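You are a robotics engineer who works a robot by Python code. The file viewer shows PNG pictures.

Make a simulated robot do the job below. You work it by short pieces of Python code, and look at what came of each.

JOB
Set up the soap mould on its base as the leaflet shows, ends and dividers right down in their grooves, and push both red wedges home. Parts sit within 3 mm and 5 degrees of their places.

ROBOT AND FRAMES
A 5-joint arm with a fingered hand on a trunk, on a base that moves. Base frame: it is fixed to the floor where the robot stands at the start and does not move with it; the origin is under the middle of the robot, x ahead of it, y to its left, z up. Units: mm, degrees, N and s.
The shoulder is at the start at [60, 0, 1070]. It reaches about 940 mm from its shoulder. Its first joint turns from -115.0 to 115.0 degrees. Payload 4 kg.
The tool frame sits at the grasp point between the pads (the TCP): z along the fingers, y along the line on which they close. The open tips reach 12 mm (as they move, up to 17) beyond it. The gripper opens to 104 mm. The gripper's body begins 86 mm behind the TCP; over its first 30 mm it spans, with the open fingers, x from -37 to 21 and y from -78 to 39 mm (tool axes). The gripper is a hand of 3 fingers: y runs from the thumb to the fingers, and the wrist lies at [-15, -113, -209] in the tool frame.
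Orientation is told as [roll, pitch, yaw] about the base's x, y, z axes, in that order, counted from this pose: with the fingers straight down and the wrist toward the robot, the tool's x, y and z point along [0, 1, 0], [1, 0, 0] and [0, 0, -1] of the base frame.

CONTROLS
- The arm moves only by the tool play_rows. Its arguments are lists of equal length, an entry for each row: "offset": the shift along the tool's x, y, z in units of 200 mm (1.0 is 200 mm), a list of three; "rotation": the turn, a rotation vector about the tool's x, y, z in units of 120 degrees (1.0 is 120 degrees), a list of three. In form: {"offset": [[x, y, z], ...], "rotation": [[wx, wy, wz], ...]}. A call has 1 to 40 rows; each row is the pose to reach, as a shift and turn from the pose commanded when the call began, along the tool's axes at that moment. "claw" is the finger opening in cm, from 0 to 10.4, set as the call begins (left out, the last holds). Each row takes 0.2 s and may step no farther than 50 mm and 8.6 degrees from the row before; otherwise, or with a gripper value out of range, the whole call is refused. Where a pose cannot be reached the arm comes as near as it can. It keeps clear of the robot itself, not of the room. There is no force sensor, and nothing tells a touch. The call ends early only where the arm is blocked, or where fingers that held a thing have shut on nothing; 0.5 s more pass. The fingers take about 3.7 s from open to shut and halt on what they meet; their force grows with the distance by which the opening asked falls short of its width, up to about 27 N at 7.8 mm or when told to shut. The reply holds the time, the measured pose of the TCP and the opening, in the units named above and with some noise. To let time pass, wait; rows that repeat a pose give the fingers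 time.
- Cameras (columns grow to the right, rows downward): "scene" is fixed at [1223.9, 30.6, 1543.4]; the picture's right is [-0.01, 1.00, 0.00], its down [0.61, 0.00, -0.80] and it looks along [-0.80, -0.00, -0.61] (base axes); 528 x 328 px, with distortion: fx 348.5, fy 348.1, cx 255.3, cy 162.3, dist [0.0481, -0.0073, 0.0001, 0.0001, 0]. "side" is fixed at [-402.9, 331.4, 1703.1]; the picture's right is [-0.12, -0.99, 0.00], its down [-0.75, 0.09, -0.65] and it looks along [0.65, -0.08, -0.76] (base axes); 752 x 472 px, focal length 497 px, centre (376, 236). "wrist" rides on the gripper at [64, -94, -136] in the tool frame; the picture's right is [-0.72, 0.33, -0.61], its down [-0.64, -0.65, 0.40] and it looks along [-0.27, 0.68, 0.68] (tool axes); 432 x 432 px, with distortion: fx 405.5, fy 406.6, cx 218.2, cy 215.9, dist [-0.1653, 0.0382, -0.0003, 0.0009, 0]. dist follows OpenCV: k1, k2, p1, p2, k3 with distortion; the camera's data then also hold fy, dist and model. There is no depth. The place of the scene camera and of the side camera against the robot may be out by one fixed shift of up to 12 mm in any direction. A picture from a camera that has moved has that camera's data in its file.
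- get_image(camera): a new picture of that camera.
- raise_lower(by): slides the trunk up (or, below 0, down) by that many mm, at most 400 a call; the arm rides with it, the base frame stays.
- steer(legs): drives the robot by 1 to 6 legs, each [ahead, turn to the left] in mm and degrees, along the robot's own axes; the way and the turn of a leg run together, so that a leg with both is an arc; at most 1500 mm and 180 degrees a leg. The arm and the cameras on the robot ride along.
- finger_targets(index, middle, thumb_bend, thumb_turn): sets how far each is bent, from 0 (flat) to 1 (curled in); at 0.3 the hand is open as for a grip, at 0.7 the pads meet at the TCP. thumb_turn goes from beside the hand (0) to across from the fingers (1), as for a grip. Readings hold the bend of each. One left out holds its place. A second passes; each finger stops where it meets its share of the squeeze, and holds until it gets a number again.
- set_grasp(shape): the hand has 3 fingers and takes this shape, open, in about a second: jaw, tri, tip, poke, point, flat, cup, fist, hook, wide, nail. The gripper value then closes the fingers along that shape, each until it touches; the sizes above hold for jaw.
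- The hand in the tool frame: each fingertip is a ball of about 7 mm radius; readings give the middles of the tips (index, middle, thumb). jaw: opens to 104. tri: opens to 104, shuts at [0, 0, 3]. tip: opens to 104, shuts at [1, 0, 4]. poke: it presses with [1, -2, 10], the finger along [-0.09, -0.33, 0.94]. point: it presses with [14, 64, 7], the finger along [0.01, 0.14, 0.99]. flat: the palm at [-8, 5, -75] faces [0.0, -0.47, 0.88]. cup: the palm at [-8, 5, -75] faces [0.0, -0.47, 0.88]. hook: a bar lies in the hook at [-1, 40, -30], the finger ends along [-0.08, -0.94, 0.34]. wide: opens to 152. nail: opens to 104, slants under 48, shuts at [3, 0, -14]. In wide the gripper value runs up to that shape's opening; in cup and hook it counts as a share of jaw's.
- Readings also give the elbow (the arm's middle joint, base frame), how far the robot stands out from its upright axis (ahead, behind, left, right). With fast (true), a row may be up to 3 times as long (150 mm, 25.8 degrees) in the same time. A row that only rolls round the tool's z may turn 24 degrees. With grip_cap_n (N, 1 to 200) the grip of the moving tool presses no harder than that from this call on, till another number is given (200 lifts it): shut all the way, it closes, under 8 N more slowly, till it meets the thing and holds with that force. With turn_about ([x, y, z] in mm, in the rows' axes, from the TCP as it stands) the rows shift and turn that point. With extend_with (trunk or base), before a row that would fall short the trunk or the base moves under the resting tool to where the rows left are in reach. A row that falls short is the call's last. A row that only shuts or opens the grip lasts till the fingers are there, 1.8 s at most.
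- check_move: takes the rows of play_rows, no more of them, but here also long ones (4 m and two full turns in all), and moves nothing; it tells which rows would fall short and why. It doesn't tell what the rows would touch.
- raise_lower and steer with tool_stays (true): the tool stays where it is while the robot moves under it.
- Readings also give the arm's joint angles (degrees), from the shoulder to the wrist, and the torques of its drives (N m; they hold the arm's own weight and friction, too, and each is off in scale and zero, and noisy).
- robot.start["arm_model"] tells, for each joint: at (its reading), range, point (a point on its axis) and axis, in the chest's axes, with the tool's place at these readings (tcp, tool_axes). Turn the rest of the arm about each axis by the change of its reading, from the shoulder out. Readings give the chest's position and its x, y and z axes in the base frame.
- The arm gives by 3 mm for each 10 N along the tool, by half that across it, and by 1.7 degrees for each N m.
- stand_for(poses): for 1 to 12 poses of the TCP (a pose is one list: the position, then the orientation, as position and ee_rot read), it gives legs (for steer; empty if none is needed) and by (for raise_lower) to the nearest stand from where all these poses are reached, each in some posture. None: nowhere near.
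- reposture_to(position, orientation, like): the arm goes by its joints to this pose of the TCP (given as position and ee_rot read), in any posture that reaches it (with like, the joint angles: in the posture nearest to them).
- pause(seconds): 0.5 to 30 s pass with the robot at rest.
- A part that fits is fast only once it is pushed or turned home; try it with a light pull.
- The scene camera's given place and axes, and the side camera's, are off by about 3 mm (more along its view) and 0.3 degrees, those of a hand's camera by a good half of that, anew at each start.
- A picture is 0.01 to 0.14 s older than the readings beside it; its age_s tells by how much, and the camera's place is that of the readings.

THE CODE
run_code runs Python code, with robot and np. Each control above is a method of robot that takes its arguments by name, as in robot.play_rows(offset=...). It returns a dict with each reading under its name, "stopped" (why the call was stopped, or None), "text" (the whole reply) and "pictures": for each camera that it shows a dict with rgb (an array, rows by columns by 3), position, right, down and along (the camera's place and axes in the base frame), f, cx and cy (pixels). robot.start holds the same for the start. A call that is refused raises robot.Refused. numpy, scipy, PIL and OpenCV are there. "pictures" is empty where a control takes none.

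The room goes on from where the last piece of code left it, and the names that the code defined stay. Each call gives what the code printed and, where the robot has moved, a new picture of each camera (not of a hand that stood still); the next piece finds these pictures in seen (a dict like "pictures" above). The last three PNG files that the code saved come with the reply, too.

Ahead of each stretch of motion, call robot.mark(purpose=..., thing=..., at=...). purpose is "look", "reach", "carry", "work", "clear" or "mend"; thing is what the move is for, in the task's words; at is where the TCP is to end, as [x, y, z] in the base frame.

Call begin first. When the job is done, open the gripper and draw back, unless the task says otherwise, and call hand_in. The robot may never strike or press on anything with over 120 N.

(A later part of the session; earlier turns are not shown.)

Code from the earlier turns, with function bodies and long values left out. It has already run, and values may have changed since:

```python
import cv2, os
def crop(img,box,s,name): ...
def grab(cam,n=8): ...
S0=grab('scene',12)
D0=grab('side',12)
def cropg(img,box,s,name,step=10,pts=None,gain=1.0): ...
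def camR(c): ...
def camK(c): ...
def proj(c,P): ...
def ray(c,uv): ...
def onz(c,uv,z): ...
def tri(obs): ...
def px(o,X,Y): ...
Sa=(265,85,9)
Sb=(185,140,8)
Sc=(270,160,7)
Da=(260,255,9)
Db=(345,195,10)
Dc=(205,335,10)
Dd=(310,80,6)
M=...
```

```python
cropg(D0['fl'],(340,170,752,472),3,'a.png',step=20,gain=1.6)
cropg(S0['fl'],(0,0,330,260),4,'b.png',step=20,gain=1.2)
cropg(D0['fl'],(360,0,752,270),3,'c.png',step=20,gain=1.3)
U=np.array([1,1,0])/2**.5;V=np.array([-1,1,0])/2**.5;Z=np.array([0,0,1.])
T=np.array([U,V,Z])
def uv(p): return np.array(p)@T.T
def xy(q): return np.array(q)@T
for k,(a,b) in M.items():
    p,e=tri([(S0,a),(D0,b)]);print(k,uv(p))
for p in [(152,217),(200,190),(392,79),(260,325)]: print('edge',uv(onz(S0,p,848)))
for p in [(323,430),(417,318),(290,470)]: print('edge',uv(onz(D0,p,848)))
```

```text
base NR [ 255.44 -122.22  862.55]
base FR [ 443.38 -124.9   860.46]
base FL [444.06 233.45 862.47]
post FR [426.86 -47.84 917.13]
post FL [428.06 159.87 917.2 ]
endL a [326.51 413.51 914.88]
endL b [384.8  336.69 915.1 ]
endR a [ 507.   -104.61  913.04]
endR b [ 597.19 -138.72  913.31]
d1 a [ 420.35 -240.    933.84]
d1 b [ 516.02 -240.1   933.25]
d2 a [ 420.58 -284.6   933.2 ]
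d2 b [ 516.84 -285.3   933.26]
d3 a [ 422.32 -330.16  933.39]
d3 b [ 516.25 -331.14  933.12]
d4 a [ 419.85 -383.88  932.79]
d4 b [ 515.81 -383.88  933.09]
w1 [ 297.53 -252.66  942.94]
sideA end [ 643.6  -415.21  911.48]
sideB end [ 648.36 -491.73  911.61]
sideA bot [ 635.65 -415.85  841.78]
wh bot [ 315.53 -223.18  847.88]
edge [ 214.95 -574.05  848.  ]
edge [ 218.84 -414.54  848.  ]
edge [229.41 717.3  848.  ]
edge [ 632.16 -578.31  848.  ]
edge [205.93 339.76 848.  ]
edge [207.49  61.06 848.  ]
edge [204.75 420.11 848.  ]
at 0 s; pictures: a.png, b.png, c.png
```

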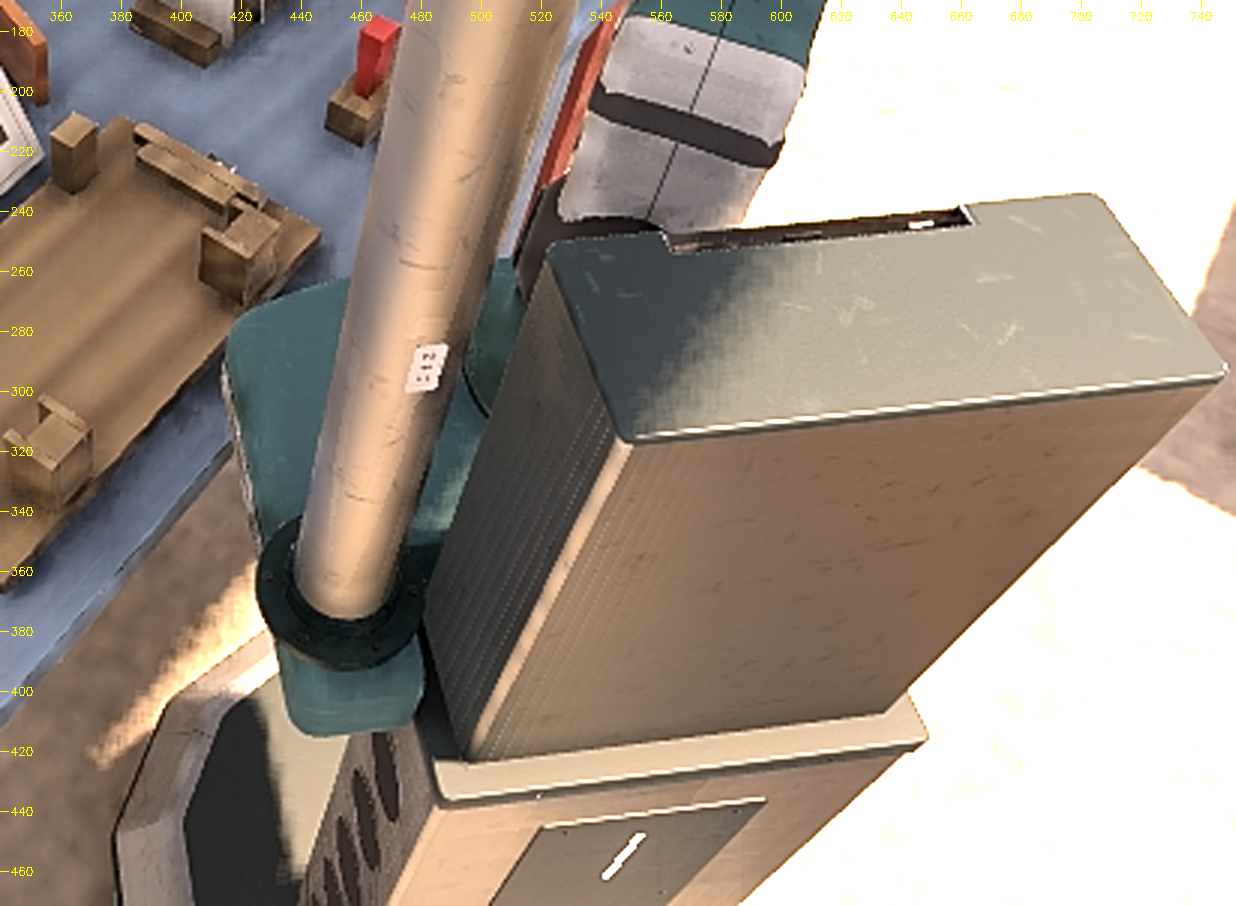

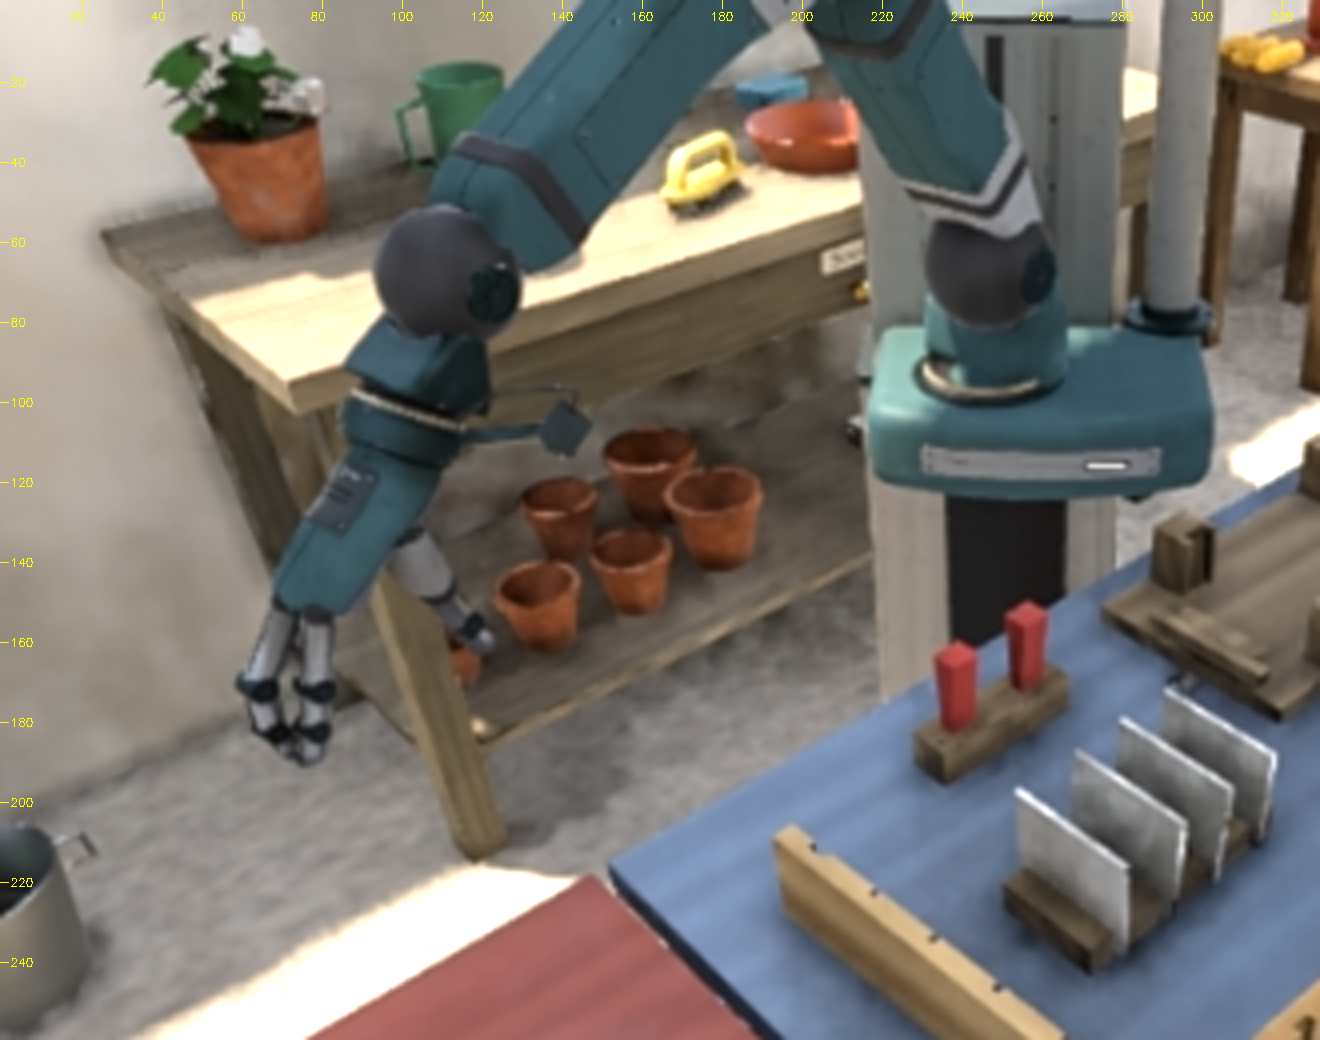

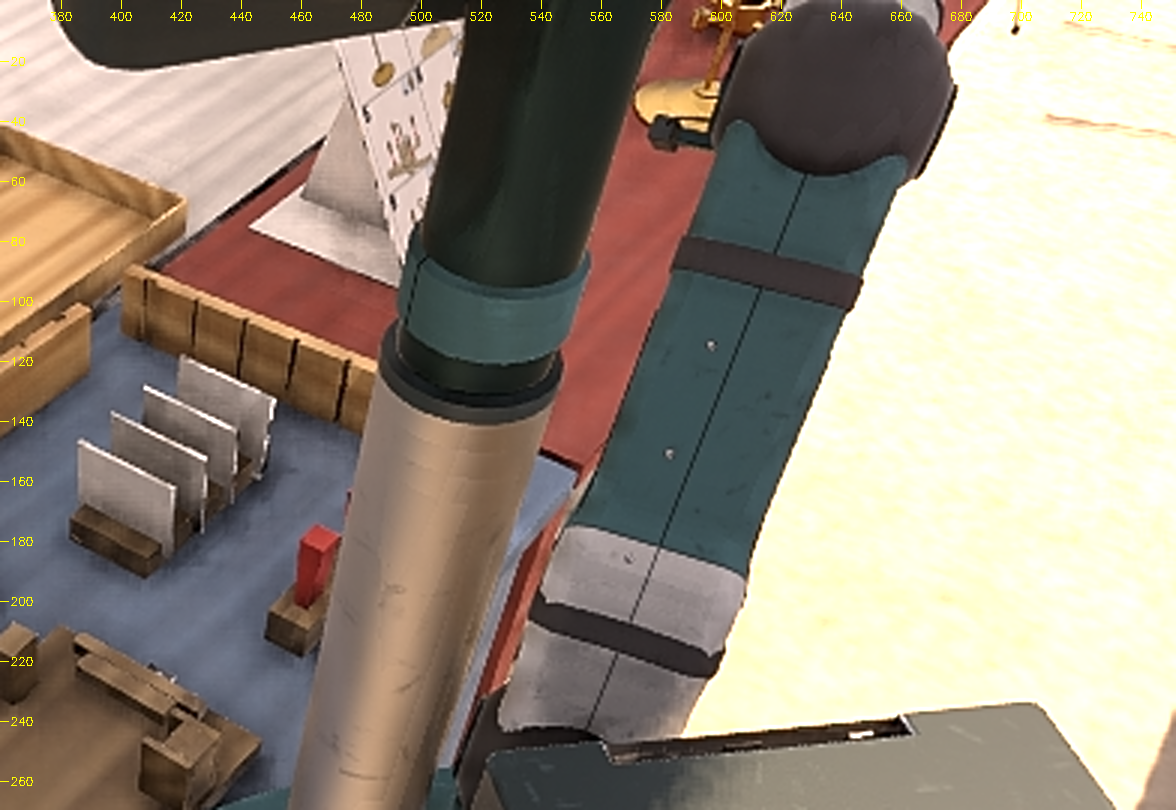

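```python
r=robot.get_image(camera='wrist'); print(r.keys())
for i in range(4):
    p=robot.get_image(camera='wrist')['pictures']['wrist']; print(p['position'],np.array(p['along'])*1000,np.array(p['right'])*1000)
print('bench leg',uv(onz(S0,(120,214),0)),'stool',uv(onz(S0,(329,97),0)),'bucket',uv(onz(S0,(15,255),0)))
# robot chest corners
print('chest FL top',tri([(S0,np.array([301.,103])),(D0,np.array([418.,277]))]))
print('pole foot',tri([(S0,np.array([292.,77])),(D0,np.array([453.,364]))]))
for x in (110,130,150):
    v=ray(S0,(260,124)); print('chest bottom',S0['position']+v*(x-S0['position'][0])/v[0])
for z in (150,250,350): print('base',onz(D0,(378,448),z),onz(D0,(395,403),z))
for z in (1250,1300,1350): print('col top',onz(D0,(523,250),z),onz(D0,(548,316),z),onz(D0,(749,293),z),onz(D0,(705,234),z))
# leaflet
print('leaflet foot R',uv(onz(D0,(354,221),850)),'foot L',uv(onz(D0,(213,349),850)))
print('leaflet top R',uv(tri([(S0,np.array([445.,94])),(D0,np.array([113.,220]))])[0]),uv(tri([(S0,np.array([475.,72])),(D0,np.array([113.,220]))])[0]),tri([(S0,np.array([475.,72])),(D0,np.array([113.,220]))])[1])
print('leaflet top R',uv(tri([(S0,np.array([408.,122])),(D0,np.array([294.,104]))])[0]),tri([(S0,np.array([408.,122])),(D0,np.array([294.,104]))])[1])
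print('div bottom', uv(tri([(S0,px(Sb,770,790)),(D0,px(Dd,662,232))])[0]))
def onvert(c,p,xy0):
    v=ray(c,p); d=np.array(xy0[:2])-c['position'][:2]; t=d@v[:2]/(v[:2]@v[:2]); return c['position']+t*v
print(onvert(S0,px(Sb,770,790),[636.2,93.3]),onvert(S0,px(Sb,953,642),[567.2,163.7]),onvert(D0,px(Dd,705,585),[498.6,96.2]))
cropg(S0['fl'],(330,0,528,300),4,'a.png',step=20,gain=1.1)
print(robot.check_move(offset=[[0,0,0]],rotation=[[0,0,2/120]])['text'])
print(robot.check_move(offset=[[0,0,0]],rotation=[[0,0,8/120]]))
```

```text
dict_keys(['stopped', 'text', 'taken', 'pictures'])
[ 543.3 -226.4 1154.7] [ 418.3 -600.9 -681.2] [-134.3 -782.5  607.9]
[ 543.3 -226.4 1154.7] [ 418.3 -600.9 -681.2] [-134.3 -782.5  607.9]
[ 543.3 -226.4 1154.7] [ 418.3 -600.9 -681.2] [-134.3 -782.5  607.9]
[ 543.3 -226.4 1154.7] [ 418.3 -600.9 -681.2] [-134.3 -782.5  607.9]
bench leg [-763.22 -368.13    0.  ] stool [-794.45 1819.75    0.  ] bucket [-874.16 -901.97    0.  ]
chest FL top (array([119.16, 188.99, 964.76]), [array([1.05, 0.15]), array([2.04, 0.01])])
pole foot (array([-64.44, 168.4 , 981.53]), [array([0.42, 0.09]), array([ 1.09, -0.02])])
chest bottom [110.    41.87 873.84]
chest bottom [130.    41.67 885.86]
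chest bottom [150.    41.47 897.88]
base [ 84.01 268.15 150.  ] [215.48 197.61 150.  ]
base [ 52.66 272.22 250.  ] [175.66 206.22 250.  ]
base [ 21.31 276.29 350.  ] [135.85 214.84 350.  ]
col top [ -58.12  117.19 1250.  ] [-148.27  118.6  1250.  ] [-145.75 -109.79 1250.  ] [ -59.61 -108.52 1250.  ]
col top [ -96.17  140.83 1300.  ] [-176.37  142.08 1300.  ] [-174.12  -61.1  1300.  ] [ -97.49  -59.97 1300.  ]
col top [-134.21  164.46 1350.  ] [-204.47  165.57 1350.  ] [-202.5   -12.42 1350.  ] [-135.38  -11.43 1350.  ]
leaflet foot R [472.07 -60.   850.  ] foot L [470.88 357.   850.  ]
leaflet top R [ 611.01  330.66 1062.5 ] [ 625.87  355.58 1105.84] [array([-0.24,  0.12]), array([-0.39, -0.21])]
leaflet top R [ 622.6   -60.87 1104.13] [array([ 0.05, -0.01]), array([0.05, 0.02])]
div bottom [ 540.7  -417.43  902.66]
[636.05  91.82 853.95] [566.03 157.62 847.55] [498.78  96.88 855.21]
every row is in reach
fingertips at the last pose, as now bent (base frame): [[639.0, -361.0, 1016.0], [629.0, -375.0, 1015.0], [540.0, -297.0, 1017.0]]
{'stopped': None, 'text': "would fall short: row 1 (row 1: the arm can't take that pose from this posture; short by 1.0 mm and 7.0 degrees; no clear posture reaches the last pose from here; with extend_with the robot looks for a place from which the rows are in reach)\nfingertips at the last pose, as now bent (base frame): [[635.0, -366.0, 1016.0], [625.0, -379.0, 1015.0], [544.0, -292.0, 1017.0]]", 'would fall short': "row 1 (row 1: the arm can't take that pose from this posture; short by 1.0 mm and 7.0 degrees; no clear posture reaches the last pose from here; with extend_with the robot looks for a place from which the rows are in reach)", 'fingertips at the last pose, as now bent (base frame)': [[635.0, -366.0, 1016.0], [625.0, -379.0, 1015.0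], [544.0, -292.0, 1017.0]], 'pictures': {}}
at 0 s; pictures: scene, wrist, side, a.png
```

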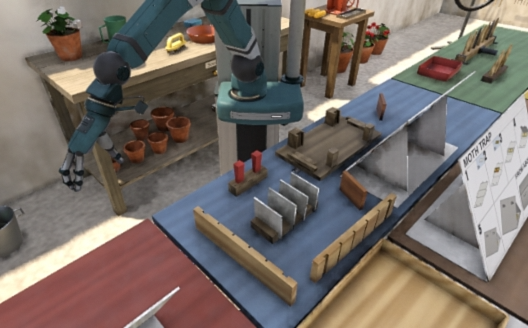

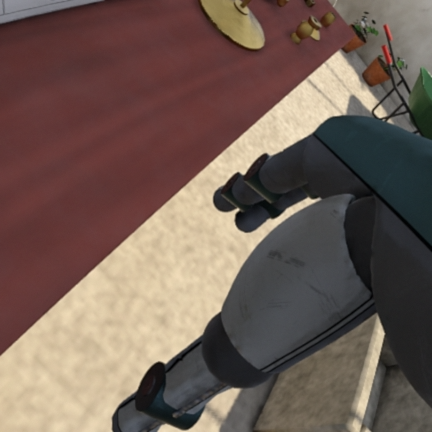

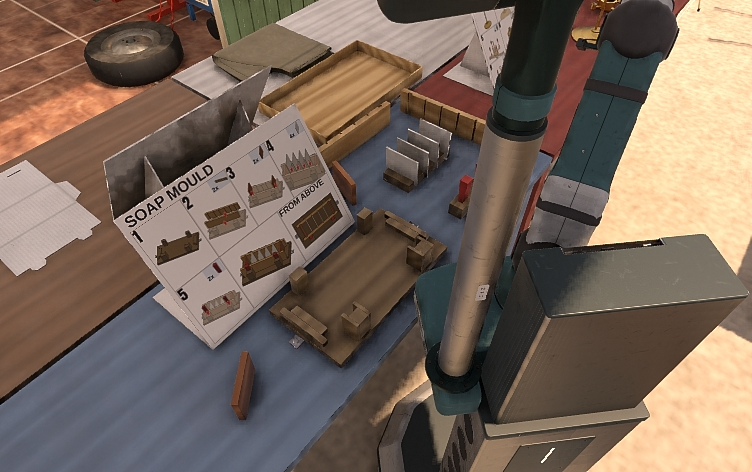

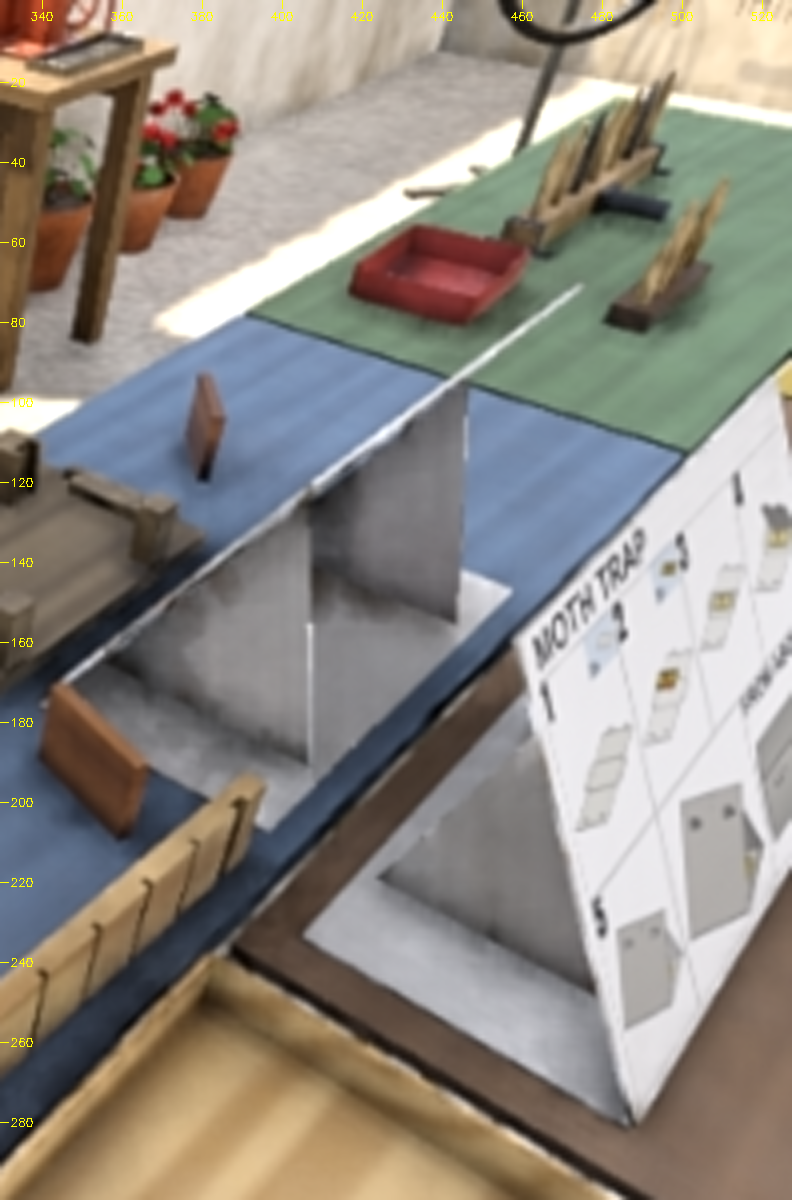

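```python
def q(c,o,X,Y,z): return uv(onz(c,px(o,X,Y),z))
print('base NL',q(D0,Da,728,985,862))
print('postL',[q(D0,Da,*p,917) for p in [(260,186),(353,103),(425,150),(328,235)]])
print('postR',[q(D0,Db,*p,917) for p in [(117,197),(197,123),(277,165),(192,243)]])
print('pocketL',[q(D0,Da,*p,917) for p in [(728,543),(752,520),(800,556),(875,472),(832,437),(853,414),(997,518),(878,650)]])
print('pocketR',[q(D0,Db,*p,917) for p in [(620,520),(640,503),(695,532),(765,452),(718,425),(735,408),(888,495),(780,612)]])
print('pocket bottom',q(D0,Db,612,680,862),q(D0,Db,760,772,862))
for z in (872,876):
    print('stopL',[q(D0,Da,*p,z) for p in [(178,508),(215,472),(605,765),(565,803)]])
    print('spL',[q(D0,Da,*p,z) for p in [(277,503),(332,455),(605,660),(550,715)]])
print('stop bottoms',q(D0,Da,572,828,862),q(D0,Da,608,685,862),q(D0,Db,405,288,862))
print('stopR',[q(D0,Db,*p,874) for p in [(393,185),(425,157),(840,392),(812,425)]])
print('spR',[q(D0,Db,*p,874) for p in [(405,262),(445,225),(700,435)]])
print('sideA',[q(S0,Sc,*p,912) for p in [(300,702),(335,727),(887,250),(860,230)]])
print('sideA grooves',[q(S0,Sc,*p,912) for p in [(392,668),(494,583),(589,500),(676,423),(761,353),(836,283)]])
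print('sideB',[q(S0,Sc,*p,912) for p in [(155,890),(192,858)]],[q(S0,Sb,*p,912) for p in [(66,555),(105,527)]])
print('wedge1',[q(S0,Sb,*p,943) for p in [(530,105),(575,78),(617,102),(570,130)]],[q(D0,Dd,*p,943) for p in [(900,598),(935,568),(982,592),(945,626)]])
print('wedge2',[q(S0,Sb,*p,943) for p in [(388,187),(436,157),(477,183),(428,213)]])
print('wedge1 foot',[q(D0,Dd,*p,878) for p in [(888,722),(912,737),(940,708)]],[q(S0,Sb,*p,878) for p in [(540,250),(567,264),(607,243)]])
print('wedge2 foot',[q(S0,Sb,*p,878) for p in [(402,333),(428,347),(472,322)]])
print('holder',[q(D0,Dd,*p,878) for p in [(838,740),(910,778)]],[q(D0,Dd,*p,848) for p in [(830,795),(902,833)]],[q(S0,Sb,*p,878) for p in [(347,347),(408,388),(660,238),(620,208)]])
```

```text
base NL [257.15 234.63 862.  ]
postL [array([439.62, 174.72, 917.  ]), array([439.57, 145.91, 917.  ]), array([418.22, 145.46, 917.  ]), array([418.9 , 174.94, 917.  ])]
postR [array([440.1 , -32.76, 917.  ]), array([440.56, -60.76, 917.  ]), array([418.84, -61.72, 917.  ]), array([418.77, -32.34, 917.  ])]
pocketL [array([300.9, 179.7, 917. ]), array([300.63, 172.53, 917.  ]), array([287.39, 172.94, 917.  ]), array([288.25, 148.04, 917.  ]), array([300.72, 147.01, 917.  ]), array([300.93, 139.97, 917.  ]), array([261.56, 141.06, 917.  ]), array([261.  , 179.87, 917.  ])]
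pocketR [array([301.22, -26.96, 917.  ]), array([300.66, -33.17, 917.  ]), array([287.32, -33.9 , 917.  ]), array([288.37, -60.36, 917.  ]), array([300.28, -60.34, 917.  ]), array([300.19, -66.36, 917.  ]), array([261.87, -66.53, 917.  ]), array([261.76, -27.52, 917.  ])]
pocket bottom [301.16 -28.34 862.  ] [262.39 -27.91 862.  ]
stopL [array([420.42, 227.55, 872.  ]), array([420.68, 216.07, 872.  ]), array([305.95, 216.56, 872.  ]), array([306.55, 228.21, 872.  ])]
spL [array([404.47, 213.34, 872.  ]), array([403.71, 197.1 , 872.  ]), array([322.59, 198.07, 872.  ]), array([322.84, 214.98, 872.  ])]
stopL [array([418.15, 228.95, 876.  ]), array([418.41, 217.53, 876.  ]), array([304.23, 218.02, 876.  ]), array([304.83, 229.62, 876.  ])]
spL [array([402.28, 214.81, 876.  ]), array([401.52, 198.65, 876.  ]), array([320.79, 199.62, 876.  ]), array([321.05, 216.44, 876.  ])]
stop bottoms [305.79 228.1  862.  ] [322.51 198.33 862.  ] [404.65 -90.25 862.  ]
stopR [array([ 419.73, -105.04,  874.  ]), array([ 419.36, -116.6 ,  874.  ]), array([ 303.87, -116.58,  874.  ]), array([ 303.27, -104.84,  874.  ])]
spR [array([402.99, -87.82, 874.  ]), array([ 402.81, -102.49,  874.  ]), array([320.89, -87.24, 874.  ])]
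sideA [array([ 634.42, -419.11,  912.  ]), array([ 647.66, -418.8 ,  912.  ]), array([661.36, -97.08, 912.  ]), array([648.82, -93.9 , 912.  ])]
sideA grooves [array([ 646.71, -388.13,  912.  ]), array([ 649.73, -336.68,  912.  ]), array([ 651.74, -283.94,  912.  ]), array([ 653.39, -231.88,  912.  ]), array([ 656.42, -179.92,  912.  ]), array([ 657.01, -127.26,  912.  ])]
sideB [array([ 645.37, -501.17,  912.  ]), array([ 646.15, -485.46,  912.  ])] [array([ 324.74, -510.98,  912.  ]), array([ 323.3 , -494.55,  912.  ])]
wedge1 [array([ 283.44, -265.68,  943.  ]), array([ 282.84, -241.67,  943.  ]), array([ 304.68, -241.5 ,  943.  ]), array([ 304.92, -266.19,  943.  ])] [array([ 311.28, -240.17,  943.  ]), array([ 309.75, -262.41,  943.  ]), array([ 289.  , -261.95,  943.  ]), array([ 290.16, -237.59,  943.  ])]
wedge2 [array([ 283.86, -336.19,  943.  ]), array([ 282.71, -312.05,  943.  ]), array([ 304.35, -312.15,  943.  ]), array([ 304.94, -336.25,  943.  ])]
wedge1 foot [array([ 308.23, -242.08,  878.  ]), array([ 296.55, -240.89,  878.  ]), array([ 296.4 , -261.22,  878.  ])] [array([ 288.98, -266.44,  878.  ]), array([ 302.28, -265.1 ,  878.  ]), array([ 303.95, -245.2 ,  878.  ])]
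wedge2 foot [array([ 288.3 , -336.63,  878.  ]), array([ 300.86, -335.16,  878.  ]), array([ 301.83, -314.04,  878.  ])]
holder [array([ 318.16, -221.75,  878.  ]), array([ 285.48, -221.66,  878.  ])] [array([ 317.53, -221.12,  848.  ]), array([ 284.37, -221.34,  848.  ])] [array([ 280.04, -356.19,  878.  ]), array([ 312.48, -355.49,  878.  ]), array([ 316.09, -228.54,  878.  ]), array([ 292.13, -226.03,  878.  ])]
at 0 s; pictures: none, as the robot has not moved
```

```python
lib=r'''
import numpy as np, cv2
from PIL import Image
from scipy.spatial.transform import Rotation as Rot
from scipy.ndimage import map_coordinates
def Rz(d): return Rot.from_euler('z',d,degrees=True).as_matrix()
def Rv(v): return Rot.from_rotvec(np.radians(v)).as_matrix()
def rect(a,b,c,d): return [(a,c),(b,c),(b,d),(a,d)]
def prism(poly,z0,z1,bot=None):
    E=[];n=len(poly);bot=bot or poly
    for i in range(n):
        a,b=poly[i],poly[(i+1)%n];c,d=bot[i],bot[(i+1)%n]
        E+=[[(*a,z1),(*b,z1)],[(*c,z0),(*d,z0)],[(*c,z0),(*a,z1)]]
    return E
def bx(a,b,c,d,z0,z1): return prism(rect(a,b,c,d),z0,z1),[[(min(a,b),min(c,d),z0),(max(a,b),max(c,d),z1)]]
def shape(kind,p):
    E=[];B=[]
    def add(t): E.extend(t[0]);B.extend(t[1])
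    if kind=='base':   # origin: middle of mould on the base top; x across (away), y along
        add(bx(p['b0'],p['b1'],-p['bl'],p['bl'],-p['bh'],0))
        for s in (1,-1):
            c=s*p['pv']
            add(bx(p['p0'],p['p1'],c-p['pw'],c+p['pw'],0,p['ph']))
            co,ci,c0,c1,c2=p['co'],p['ci'],p['c0'],p['c1'],p['c2']
            E.extend(prism([(c0,c-co),(c1,c-co),(c1,c-ci),(c2,c-ci),(c2,c+ci),(c1,c+ci),(c1,c+co),(c0,c+co)],0,p['ch']))
            B.extend([[(c0,c-co,0),(c1,c-ci,p['ch'])],[(c0,c+ci,0),(c1,c+co,p['ch'])],[(c0,c-co,0),(c2,c+co,p['ch'])]])
            sw,tw,s0,s1,t0=p['sw'],p['tw'],s*p['s0'],s*p['s1'],s*p['t0']
            add(bx(-sw,sw,s0,s1,0,p['sh']))
            e,b=bx(-tw,tw,t0,s0,0,p['th']);E.extend([x for x in e if not(x[0][1]==s0 and x[1][1]==s0)]);B.extend(b)
    elif kind=='side':  # origin: middle of the bottom; grooves face +x
        t=p['St']/2;L=p['Sl']/2;H=p['Sh'];poly=[(-t,L),(-t,-L),(t,-L)];last=-L
        B.append([(-t,-L,0),(t-p['gd'],L,H)])
        for i in range(6):
            c=(i-2.5)*p['gp'] if 0<i<5 else np.sign(i-2.5)*p['ge'];w=(p['gw'] if 0<i<5 else p['gW'])/2
            poly+=[(t,c-w),(t-p['gd'],c-w),(t-p['gd'],c+w),(t,c+w)];B.append([(-t,last,0),(t,c-w,H)]);last=c+w
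        B.append([(-t,last,0),(t,L,H)]);poly.append((t,L));E.extend(prism(poly,0,H))
    elif kind=='end': add(bx(-p['El']/2,p['El']/2,-p['Et']/2,p['Et']/2,0,p['Eh']))
    elif kind=='div': add(bx(-p['Dl']/2,p['Dl']/2,-p['Dt']/2,p['Dt']/2,0,p['Dh']))
    elif kind=='rack': add(bx(-p['Rw']/2,p['Rw']/2,-p['Rl']/2,p['Rl']/2,0,p['Rh']))
    elif kind=='hold': add(bx(-p['Hw']/2,p['Hw']/2,-p['Hl']/2,p['Hl']/2,0,p['Hh']))
    elif kind=='wedge': # origin: middle of the top; flat face +x
        a=p['Wt']/2;w=p['Ww']/2
        E.extend(prism(rect(-a,a,-w,w),-p['Wh'],0,rect(-a+p['Wa'],a-p['Wb'],-w,w)))
        for k in range(6): B.append([(-a+p['Wa']*(k+1)/6,-w,-p['Wh']*(k+1)/6),(a-p['Wb']*(k+1)/6,w,0)])
    elif kind=='leaf': B.append([(0,-210,0),(3,210,297)])
    return np.array(E,float).reshape(-1,2,3),np.array(B,float)
def cproj(c,P):
    q=(np.atleast_2d(P)-c['p'])@c['R'].T;d=c['d'];z=np.maximum(q[:,2],1e-3);x=q[:,0]/z;y=q[:,1]/z;r2=x*x+y*y
    k=1+d[0]*r2+d[1]*r2**2
    return np.c_[c['K'][0,0]*(x*k+2*d[2]*x*y+d[3]*(r2+2*x*x))+c['K'][0,2],c['K'][1,1]*(y*k+d[2]*(r2+2*y*y)+2*d[3]*x*y)+c['K'][1,2]]
def cray(c,uv):
    n=cv2.undistortPointsIter(np.array([[uv]],float),c['K'],c['d'],None,None,(cv2.TERM_CRITERIA_COUNT,50,1e-9))[0,0]
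    v=c['R'].T@np.array([n[0],n[1],1]);return v/np.linalg.norm(v)
def cplane(c,uv,ax,val):
    v=cray(c,uv);return c['p']+v*(val-c['p'][ax])/v[ax]
def hidden(P,cp,occ):
    h=np.zeros(len(P),bool)
    for R,t,B in occ:
        o=(P-t)@R;d=(cp-t)@R-o;d[np.abs(d)<1e-9]=1e-9
        for lo,hi in B:
            a=(lo+.08-o)/d;b=(hi-.08-o)/d
            t0=np.minimum(a,b).max(1);t1=np.maximum(a,b).min(1)
            h|=(t0<t1)&(t1>0)&(t0<1)
    return h
'''
open('lib.py','w').write(lib);exec(lib)
# parameters (table frame u,v,z)
PAR=dict(b0=-106,b1=82,bl=179,bh=14,pv=104,p0=57,p1=78,pw=14.5,ph=55,co=19.5,ci=13,c0=-100,c1=-61,c2=-74,ch=55,sw=57.5,tw=41,s0=161,s1=172.5,t0=143,sh=14,th=12,
 St=15,Sl=320,Sh=65,gd=5,gp=52,ge=130,gw=5,gW=14,El=95,Et=12,Eh=65,Dl=95,Dt=3,Dh=80,Rw=76,Rl=190,Rh=22,Hw=33,Hl=134,Hh=30,Wt=21,Ww=24,Wh=85,Wa=12,Wb=0)
PAR={k:float(v) for k,v in PAR.items()};DIMS=list(PAR)
PRI={k:(v,3.0) for k,v in PAR.items()}
KIND={}
AX=['x','y','z','a','b','c']
def setobj(n,kind,pose,sd=(5,5,5,.02,.02,3)):
    KIND[n]=kind
    for a,v,s in zip(AX,pose,sd): PAR[n+'.'+a]=float(v);PRI[n+'.'+a]=(float(v),s)
def g6(n,p=None): p=p or PAR; return np.array([p[n+'.'+a] for a in AX])
def k6(*ns): return [n+'.'+a for n in ns for a in AX]
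setobj('base','base',(362,56,862,0,0,0));setobj('A','side',(648,-257,848,0,0,-2.5));setobj('B','side',(485,-498,848,0,0,91.7))
setobj('ER','end',(552,-121.7,848,0,0,-20.7));setobj('EL','end',(355.7,375,848,0,0,-52.8))
for i,v in enumerate((-240,-285,-330.6,-383.9)): setobj('D%d'%(i+1),'div',(468.3,v,853,0,0,0),(5,5,5,3,.02,1))
setobj('rack','rack',(468,-310,848,0,0,0));setobj('hold','hold',(299,-288,848,0,0,0))
setobj('W1','wedge',(297.5,-252,941,0,0,0),(5,5,5,1,3,2));setobj('W2','wedge',(297.5,-323,941,0,0,0),(5,5,5,1,3,2))
setobj('leaf','leaf',(471.5,148,850,0,31,0))
setobj('cS',None,[0]*6,(2.5,2.5,2.5,.25,.25,.25));setobj('cD',None,[0]*6,(2.5,2.5,2.5,.25,.25,.25));setobj('sh',None,[0]*6,(6,6,6,1,1,1));setobj('cW',None,[0]*6,(1.5,1.5,2,.17,.17,.17))
VIEWS={}
def addview(name,pic,cam,objs,mask=None,tool=None):
    K,d=camK(pic)
    v=dict(cam=cam,img=pic.get('fl',pic['rgb']).astype(np.float32),K=K,d=d,p=uv(pic['position']),R=camR(pic)@T.T,objs=list(objs),mask=mask,name=name,tool=tool)
    VIEWS[name]=v;return v
TOOLS={}
def toolpose(n,p=None):
    R,t=TOOLS[n];g=g6(n,p);return Rv(g[3:])@R,t+g[:3]
def getcam(v,p=None):
    p=p or PAR
    if v['cam']!='cW':
        g=g6(v['cam'],p);return dict(K=v['K'],d=v['d'],p=v['p']+g[:3]+g6('sh',p)[:3],R=Rv(g[3:])@v['R'])
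    R,t=toolpose(v['tool'],p);g=g6('cW',p)
    return dict(K=v['K'],d=v['d'],p=t+R@(WP+WR.T@g[:3]),R=Rv(g[3:])@WR@R.T)
HELD={}
def objpose(n,v=None,p=None):
    g=g6(n,p)
    if n in HELD:  # pose in the tool frame: nominal R0, t0 and a change in the object's own axes
        R0,t0=HELD[n];R,t=toolpose(v['tool'],p);return R@R0@Rv(g[3:]),t+R@(t0+R0@g[:3])
    return Rz(g[5])@Rv([g[3],g[4],0]),g[:3]
def samples(v,step=2.0):
    c=getcam(v);occ=[];G={}
    for n in v['objs']:
        E,B=shape(KIND[n],PAR);R,t=objpose(n,v);occ.append((R,t,B));G[n]=E@R.T+t
    out=[];H,W=v['img'].shape[:2]
    for oi,n in enumerate(v['objs']):
        for ei,(a,b) in enumerate(G[n]):
            dz=np.array([(a-c['p'])@c['R'][2],(b-c['p'])@c['R'][2]])
            if dz.max()<30: continue
            L=np.linalg.norm(np.diff(cproj(c,np.array([a,b])),axis=0)) if dz.min()>30 else 900
            m=int(min(L,900)/step)
            if m<1: continue
            s=(np.arange(m)+.5)/m;P=a+np.outer(s,b-a);x=cproj(c,P);tg=cproj(c,P+(b-a)*1e-4)-x;tg/=np.linalg.norm(tg,axis=1)[:,None]+1e-12
            qq=(P-c['p'])@c['R'].T
            ok=(x[:,0]>3)&(x[:,0]<W-4)&(x[:,1]>3)&(x[:,1]<H-4)&(qq[:,2]>np.hypot(qq[:,0],qq[:,1]))
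            out.append(np.c_[np.full(m,oi),np.full(m,ei),s,P,x,tg][ok])
    S=np.vstack(out);S=S[~hidden(S[:,3:6],c['p'],occ)]
    if v['mask'] is not None: S=S[v['mask'][S[:,7].round().astype(int),S[:,6].round().astype(int)]==0]
    return S
def overlay(name,box=None,s=3,fn='a.png',gain=1.2,show=True):
    v=VIEWS[name];H,W=v['img'].shape[:2];x0,y0,x1,y1=box or (0,0,W,H)
    c=np.clip(cv2.resize(v['img'][y0:y1,x0:x1],None,fx=s,fy=s,interpolation=cv2.INTER_CUBIC)*gain,0,255).astype(np.uint8)
    if show:
        for x,y in samples(v,max(5/s,.6))[:,6:8]:
            X,Y=int((x-x0+.5)*s),int((y-y0+.5)*s)
            if 1<=X<c.shape[1] and 1<=Y<c.shape[0]: c[Y-1:Y+1,X-1:X+1]=(0,255,0)
    st=10 if s>=5 else 20 if s>=3 else 50
    for x in range((x0//st+1)*st,x1,st):
        X=int((x-x0+.5)*s); cv2.line(c,(X,0),(X,8),(255,255,0),1); cv2.putText(c,str(x),(X-12,20),0,.38,(255,255,0),1)
    for y in range((y0//st+1)*st,y1,st):
        Y=int((y-y0+.5)*s); cv2.line(c,(0,Y),(8,Y),(255,255,0),1); cv2.putText(c,str(y),(10,Y+4),0,.38,(255,255,0),1)
    Image.fromarray(c).save(fn)
from scipy.spatial import cKDTree
def match(v,rad,thr=4,only=None,sep=2.0):
    S=samples(v);x=S[:,6:8];tg=S[:,8:10];nr=np.c_[-tg[:,1],tg[:,0]]
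    ok=np.ones(len(S),bool)
    pr=cKDTree(x).query_pairs(sep+.3,output_type='ndarray')
    bad=(S[pr[:,0],0]!=S[pr[:,1],0])|(S[pr[:,0],1]!=S[pr[:,1],1]);ok[pr[bad].ravel()]=False
    if only is not None: ok&=np.isin(S[:,0],[i for i,n in enumerate(v['objs']) if n in only])
    S,x,tg,nr=S[ok],x[ok],tg[ok],nr[ok]
    ds=np.arange(-rad-.75,rad+.76,.25);pf=0
    for k in (-1,0,1):
        Q=x[:,None]+k*tg[:,None]+ds[None,:,None]*nr[:,None]
        pf=pf+cv2.remap(v['img'],Q[...,0].astype(np.float32),Q[...,1].astype(np.float32),cv2.INTER_LINEAR,borderMode=cv2.BORDER_REPLICATE)/3 if len(S) else np.zeros((0,len(ds),3))
    g=np.linalg.norm(pf[:,4:]-pf[:,:-4],axis=2);dd=ds[2:-2]
    pk=(g[:,1:-1]>=g[:,:-2])&(g[:,1:-1]>=g[:,2:]);sc=np.where(pk,g[:,1:-1]*np.exp(-.5*(dd[1:-1]/(rad*.8))**2),0)
    i=sc.argmax(1)+1;r=np.arange(len(S));a,b,c_=g[r,i-1],g[r,i],g[r,i+1]
    off=dd[i]+.25*np.clip(.5*(a-c_)/(a-2*b+c_-1e-9),-.5,.5);ok=(sc.max(1)>0)&(b>thr)
    w=np.clip(b/20,.2,1)
    key=S[:,0]*1000+S[:,1];u_,inv,cnt=np.unique(key,return_inverse=True,return_counts=True)
    w=w/np.sqrt(np.maximum(cnt[inv]/8,1))
    return dict(o=S[ok,0].astype(int),e=S[ok,1].astype(int),s=S[ok,2],x=(x+off[:,None]*nr)[ok],n=nr[ok],w=w[ok])
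_sc={}
def cshape(kind,p):
    key=(kind,)+tuple(p[k] for k in DIMS)
    if key not in _sc:
        if len(_sc)>3000:_sc.clear()
        _sc[key]=shape(kind,p)[0]
    return _sc[key]
def vres(v,m,p):
    P=np.zeros((len(m['s']),3))
    for oi in np.unique(m['o']):
        n=v['objs'][oi];k=m['o']==oi;E=cshape(KIND[n],p)[m['e'][k]];R,t=objpose(n,v,p)
        P[k]=(E[:,0]+m['s'][k,None]*(E[:,1]-E[:,0]))@R.T+t
    return ((cproj(getcam(v,p),P)-m['x'])*m['n']).sum(1)
CONS=[]
def fit(names,free,rads=(2.5,1.5,1.2),only=None,sig=.5,verbose=True):
    free=list(dict.fromkeys(free))
    for rad in rads:
        ms={n:match(VIEWS[n],rad,only=only) for n in names}
        for it in range(2):
            Js=[];rs=[]
            for n in names:
                v,m=VIEWS[n],ms[n]
                if not len(m['s']): continue
                r0=vres(v,m,PAR);J=np.zeros((len(r0),len(free)))
                for j,k in enumerate(free):
                    o=k.split('.')[0]
                    if '.' in k and not(o in v['objs'] or o==v['cam'] or o==v['tool'] or (o=='sh' and v['cam']!='cW')): continue
                    p=dict(PAR);p[k]+=.01;J[:,j]=(vres(v,m,p)-r0)/.01
                w=m['w']/sig/np.sqrt(1+(r0/(rad*.35))**2);Js.append(J*w[:,None]);rs.append(r0*w)
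            Js.append(np.diag([1/PRI[k][1] for k in free]));rs.append(np.array([(PAR[k]-PRI[k][0])/PRI[k][1] for k in free]))
            if CONS:
                f=lambda p:np.concatenate([np.atleast_1d(c(p)) for c in CONS]);r0=f(PAR)
                Js.append(np.array([(f({**PAR,k:PAR[k]+.01})-r0)/.01 for k in free]).T);rs.append(r0)
            J=np.vstack(Js);r=np.concatenate(rs);C=np.linalg.inv(J.T@J);dx=-C@J.T@r
            for k,d in zip(free,dx): PAR[k]+=d
    if verbose: print({n:(len(ms[n]['s']),round(float(np.median(np.abs(vres(VIEWS[n],ms[n],PAR)))),2)) for n in names if len(ms[n]['s'])})
    return dict(zip(free,np.sqrt(np.diag(C))))
def pmask(shape_,polys):
    m=np.zeros(shape_[:2],np.uint8)
    for p in polys: cv2.fillPoly(m,[np.array(p,np.int32)],1)
    return m
ALL=['base','A','B','ER','EL','D1','D2','D3','D4','rack','hold','W1','W2']
addview('S0',S0,'cS',ALL+['leaf']);addview('D0',D0,'cD',ALL+['leaf'],pmask(D0['rgb'].shape,[[(495,80),(484,110),(452,260),(412,270),(412,472),(752,472),(752,0),(505,0)]]))
PAR['zt']=848.;PRI['zt']=(848,10)
CONS[:]=[lambda p:[(p[n+'.z']-p['zt'])/.05 for n in ('A','B','ER','EL','rack','hold')]+[(p['base.z']-p['bh']-p['zt'])/.05]+[(p['D%d.z'%i]-p['D1.z'])/.1 for i in (2,3,4)]]
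import time;t0=time.time()
sd=fit(['S0','D0'],k6('cS','cD',*ALL)+['zt'],rads=(2.5,2))
sd=fit(['S0','D0'],DIMS+k6('cS','cD',*ALL)+['zt'],rads=(2,1.5,1.2))
print(time.time()-t0)
def rep(ns):
    for n in ns: print(n,g6(n))
def repd(): print({k:round(PAR[k],1) for k in DIMS+['zt']})
repd();rep(ALL+['cS','cD'])
overlay('S0',(180,85,410,315),5,'a.png');overlay('D0',(220,190,460,430),5,'b.png',1.5);overlay('D0',(310,80,500,230),6,'c.png')
```

```text
{'S0': (712, 0.36), 'D0': (1004, 0.27)}
{'S0': (726, 0.11), 'D0': (1022, 0.13)}
2.178826093673706
{'b0': np.float64(-105.4), 'b1': np.float64(83.8), 'bl': np.float64(179.2), 'bh': np.float64(17.2), 'pv': np.float64(103.8), 'p0': np.float64(57.7), 'p1': np.float64(78.5), 'pw': np.float64(14.7), 'ph': np.float64(54.6), 'co': np.float64(19.8), 'ci': np.float64(12.8), 'c0': np.float64(-100.2), 'c1': np.float64(-61.8), 'c2': np.float64(-73.5), 'ch': np.float64(54.4), 'sw': np.float64(57.8), 'tw': np.float64(40.8), 's0': np.float64(160.9), 's1': np.float64(173.4), 't0': np.float64(142.3), 'sh': np.float64(13.4), 'th': np.float64(13.3), 'St': np.float64(16.1), 'Sl': np.float64(319.7), 'Sh': np.float64(68.5), 'gd': np.float64(6.0), 'gp': np.float64(52.0), 'ge': np.float64(130.7), 'gw': np.float64(5.0), 'gW': np.float64(13.1), 'El': np.float64(94.6), 'Et': np.float64(11.3), 'Eh': np.float64(68.7), 'Dl': np.float64(94.3), 'Dt': np.float64(2.4), 'Dh': np.float64(80.0), 'Rw': np.float64(79.8), 'Rl': np.float64(185.2), 'Rh': np.float64(24.4), 'Hw': np.float64(34.7), 'Hl': np.float64(131.1), 'Hh': np.float64(32.8), 'Wt': np.float64(20.7), 'Ww': np.float64(23.4), 'Wh': np.float64(85.1), 'Wa': np.float64(11.1), 'Wb': np.float64(1.5), 'zt': np.float64(845.9)}
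base [361.38  53.92 863.08   0.     0.    -0.26]
A [ 649.55 -258.03  845.92    0.     -0.     -2.25]
B [ 489.22 -497.6   845.92   -0.     -0.     91.85]
ER [ 554.09 -125.44  845.92    0.     -0.    -20.  ]
EL [357.72 373.65 845.92  -0.    -0.   -52.66]
D1 [ 466.95 -241.03  853.     -0.67    0.     -0.01]
D2 [ 466.99 -286.13  853.     -0.36    0.      0.05]
D3 [ 467.19 -331.07  853.      0.62   -0.     -0.07]
D4 [ 468.16 -383.48  853.      0.83   -0.     -0.07]
rack [ 468.99 -313.98  845.92    0.      0.     -0.03]
hold [ 299.31 -290.79  845.92   -0.     -0.      0.09]
W1 [ 298.85 -255.96  942.34   -0.37    2.42   -0.34]
W2 [ 296.09 -324.51  940.06   -0.11    1.25   -0.32]
cS [-1.3   4.39  0.48  0.23  0.01  0.17]
cD [-0.35  1.18  2.39 -0.07 -0.15 -0.22]
at 0 s; pictures: a.png, b.png, c.png
```

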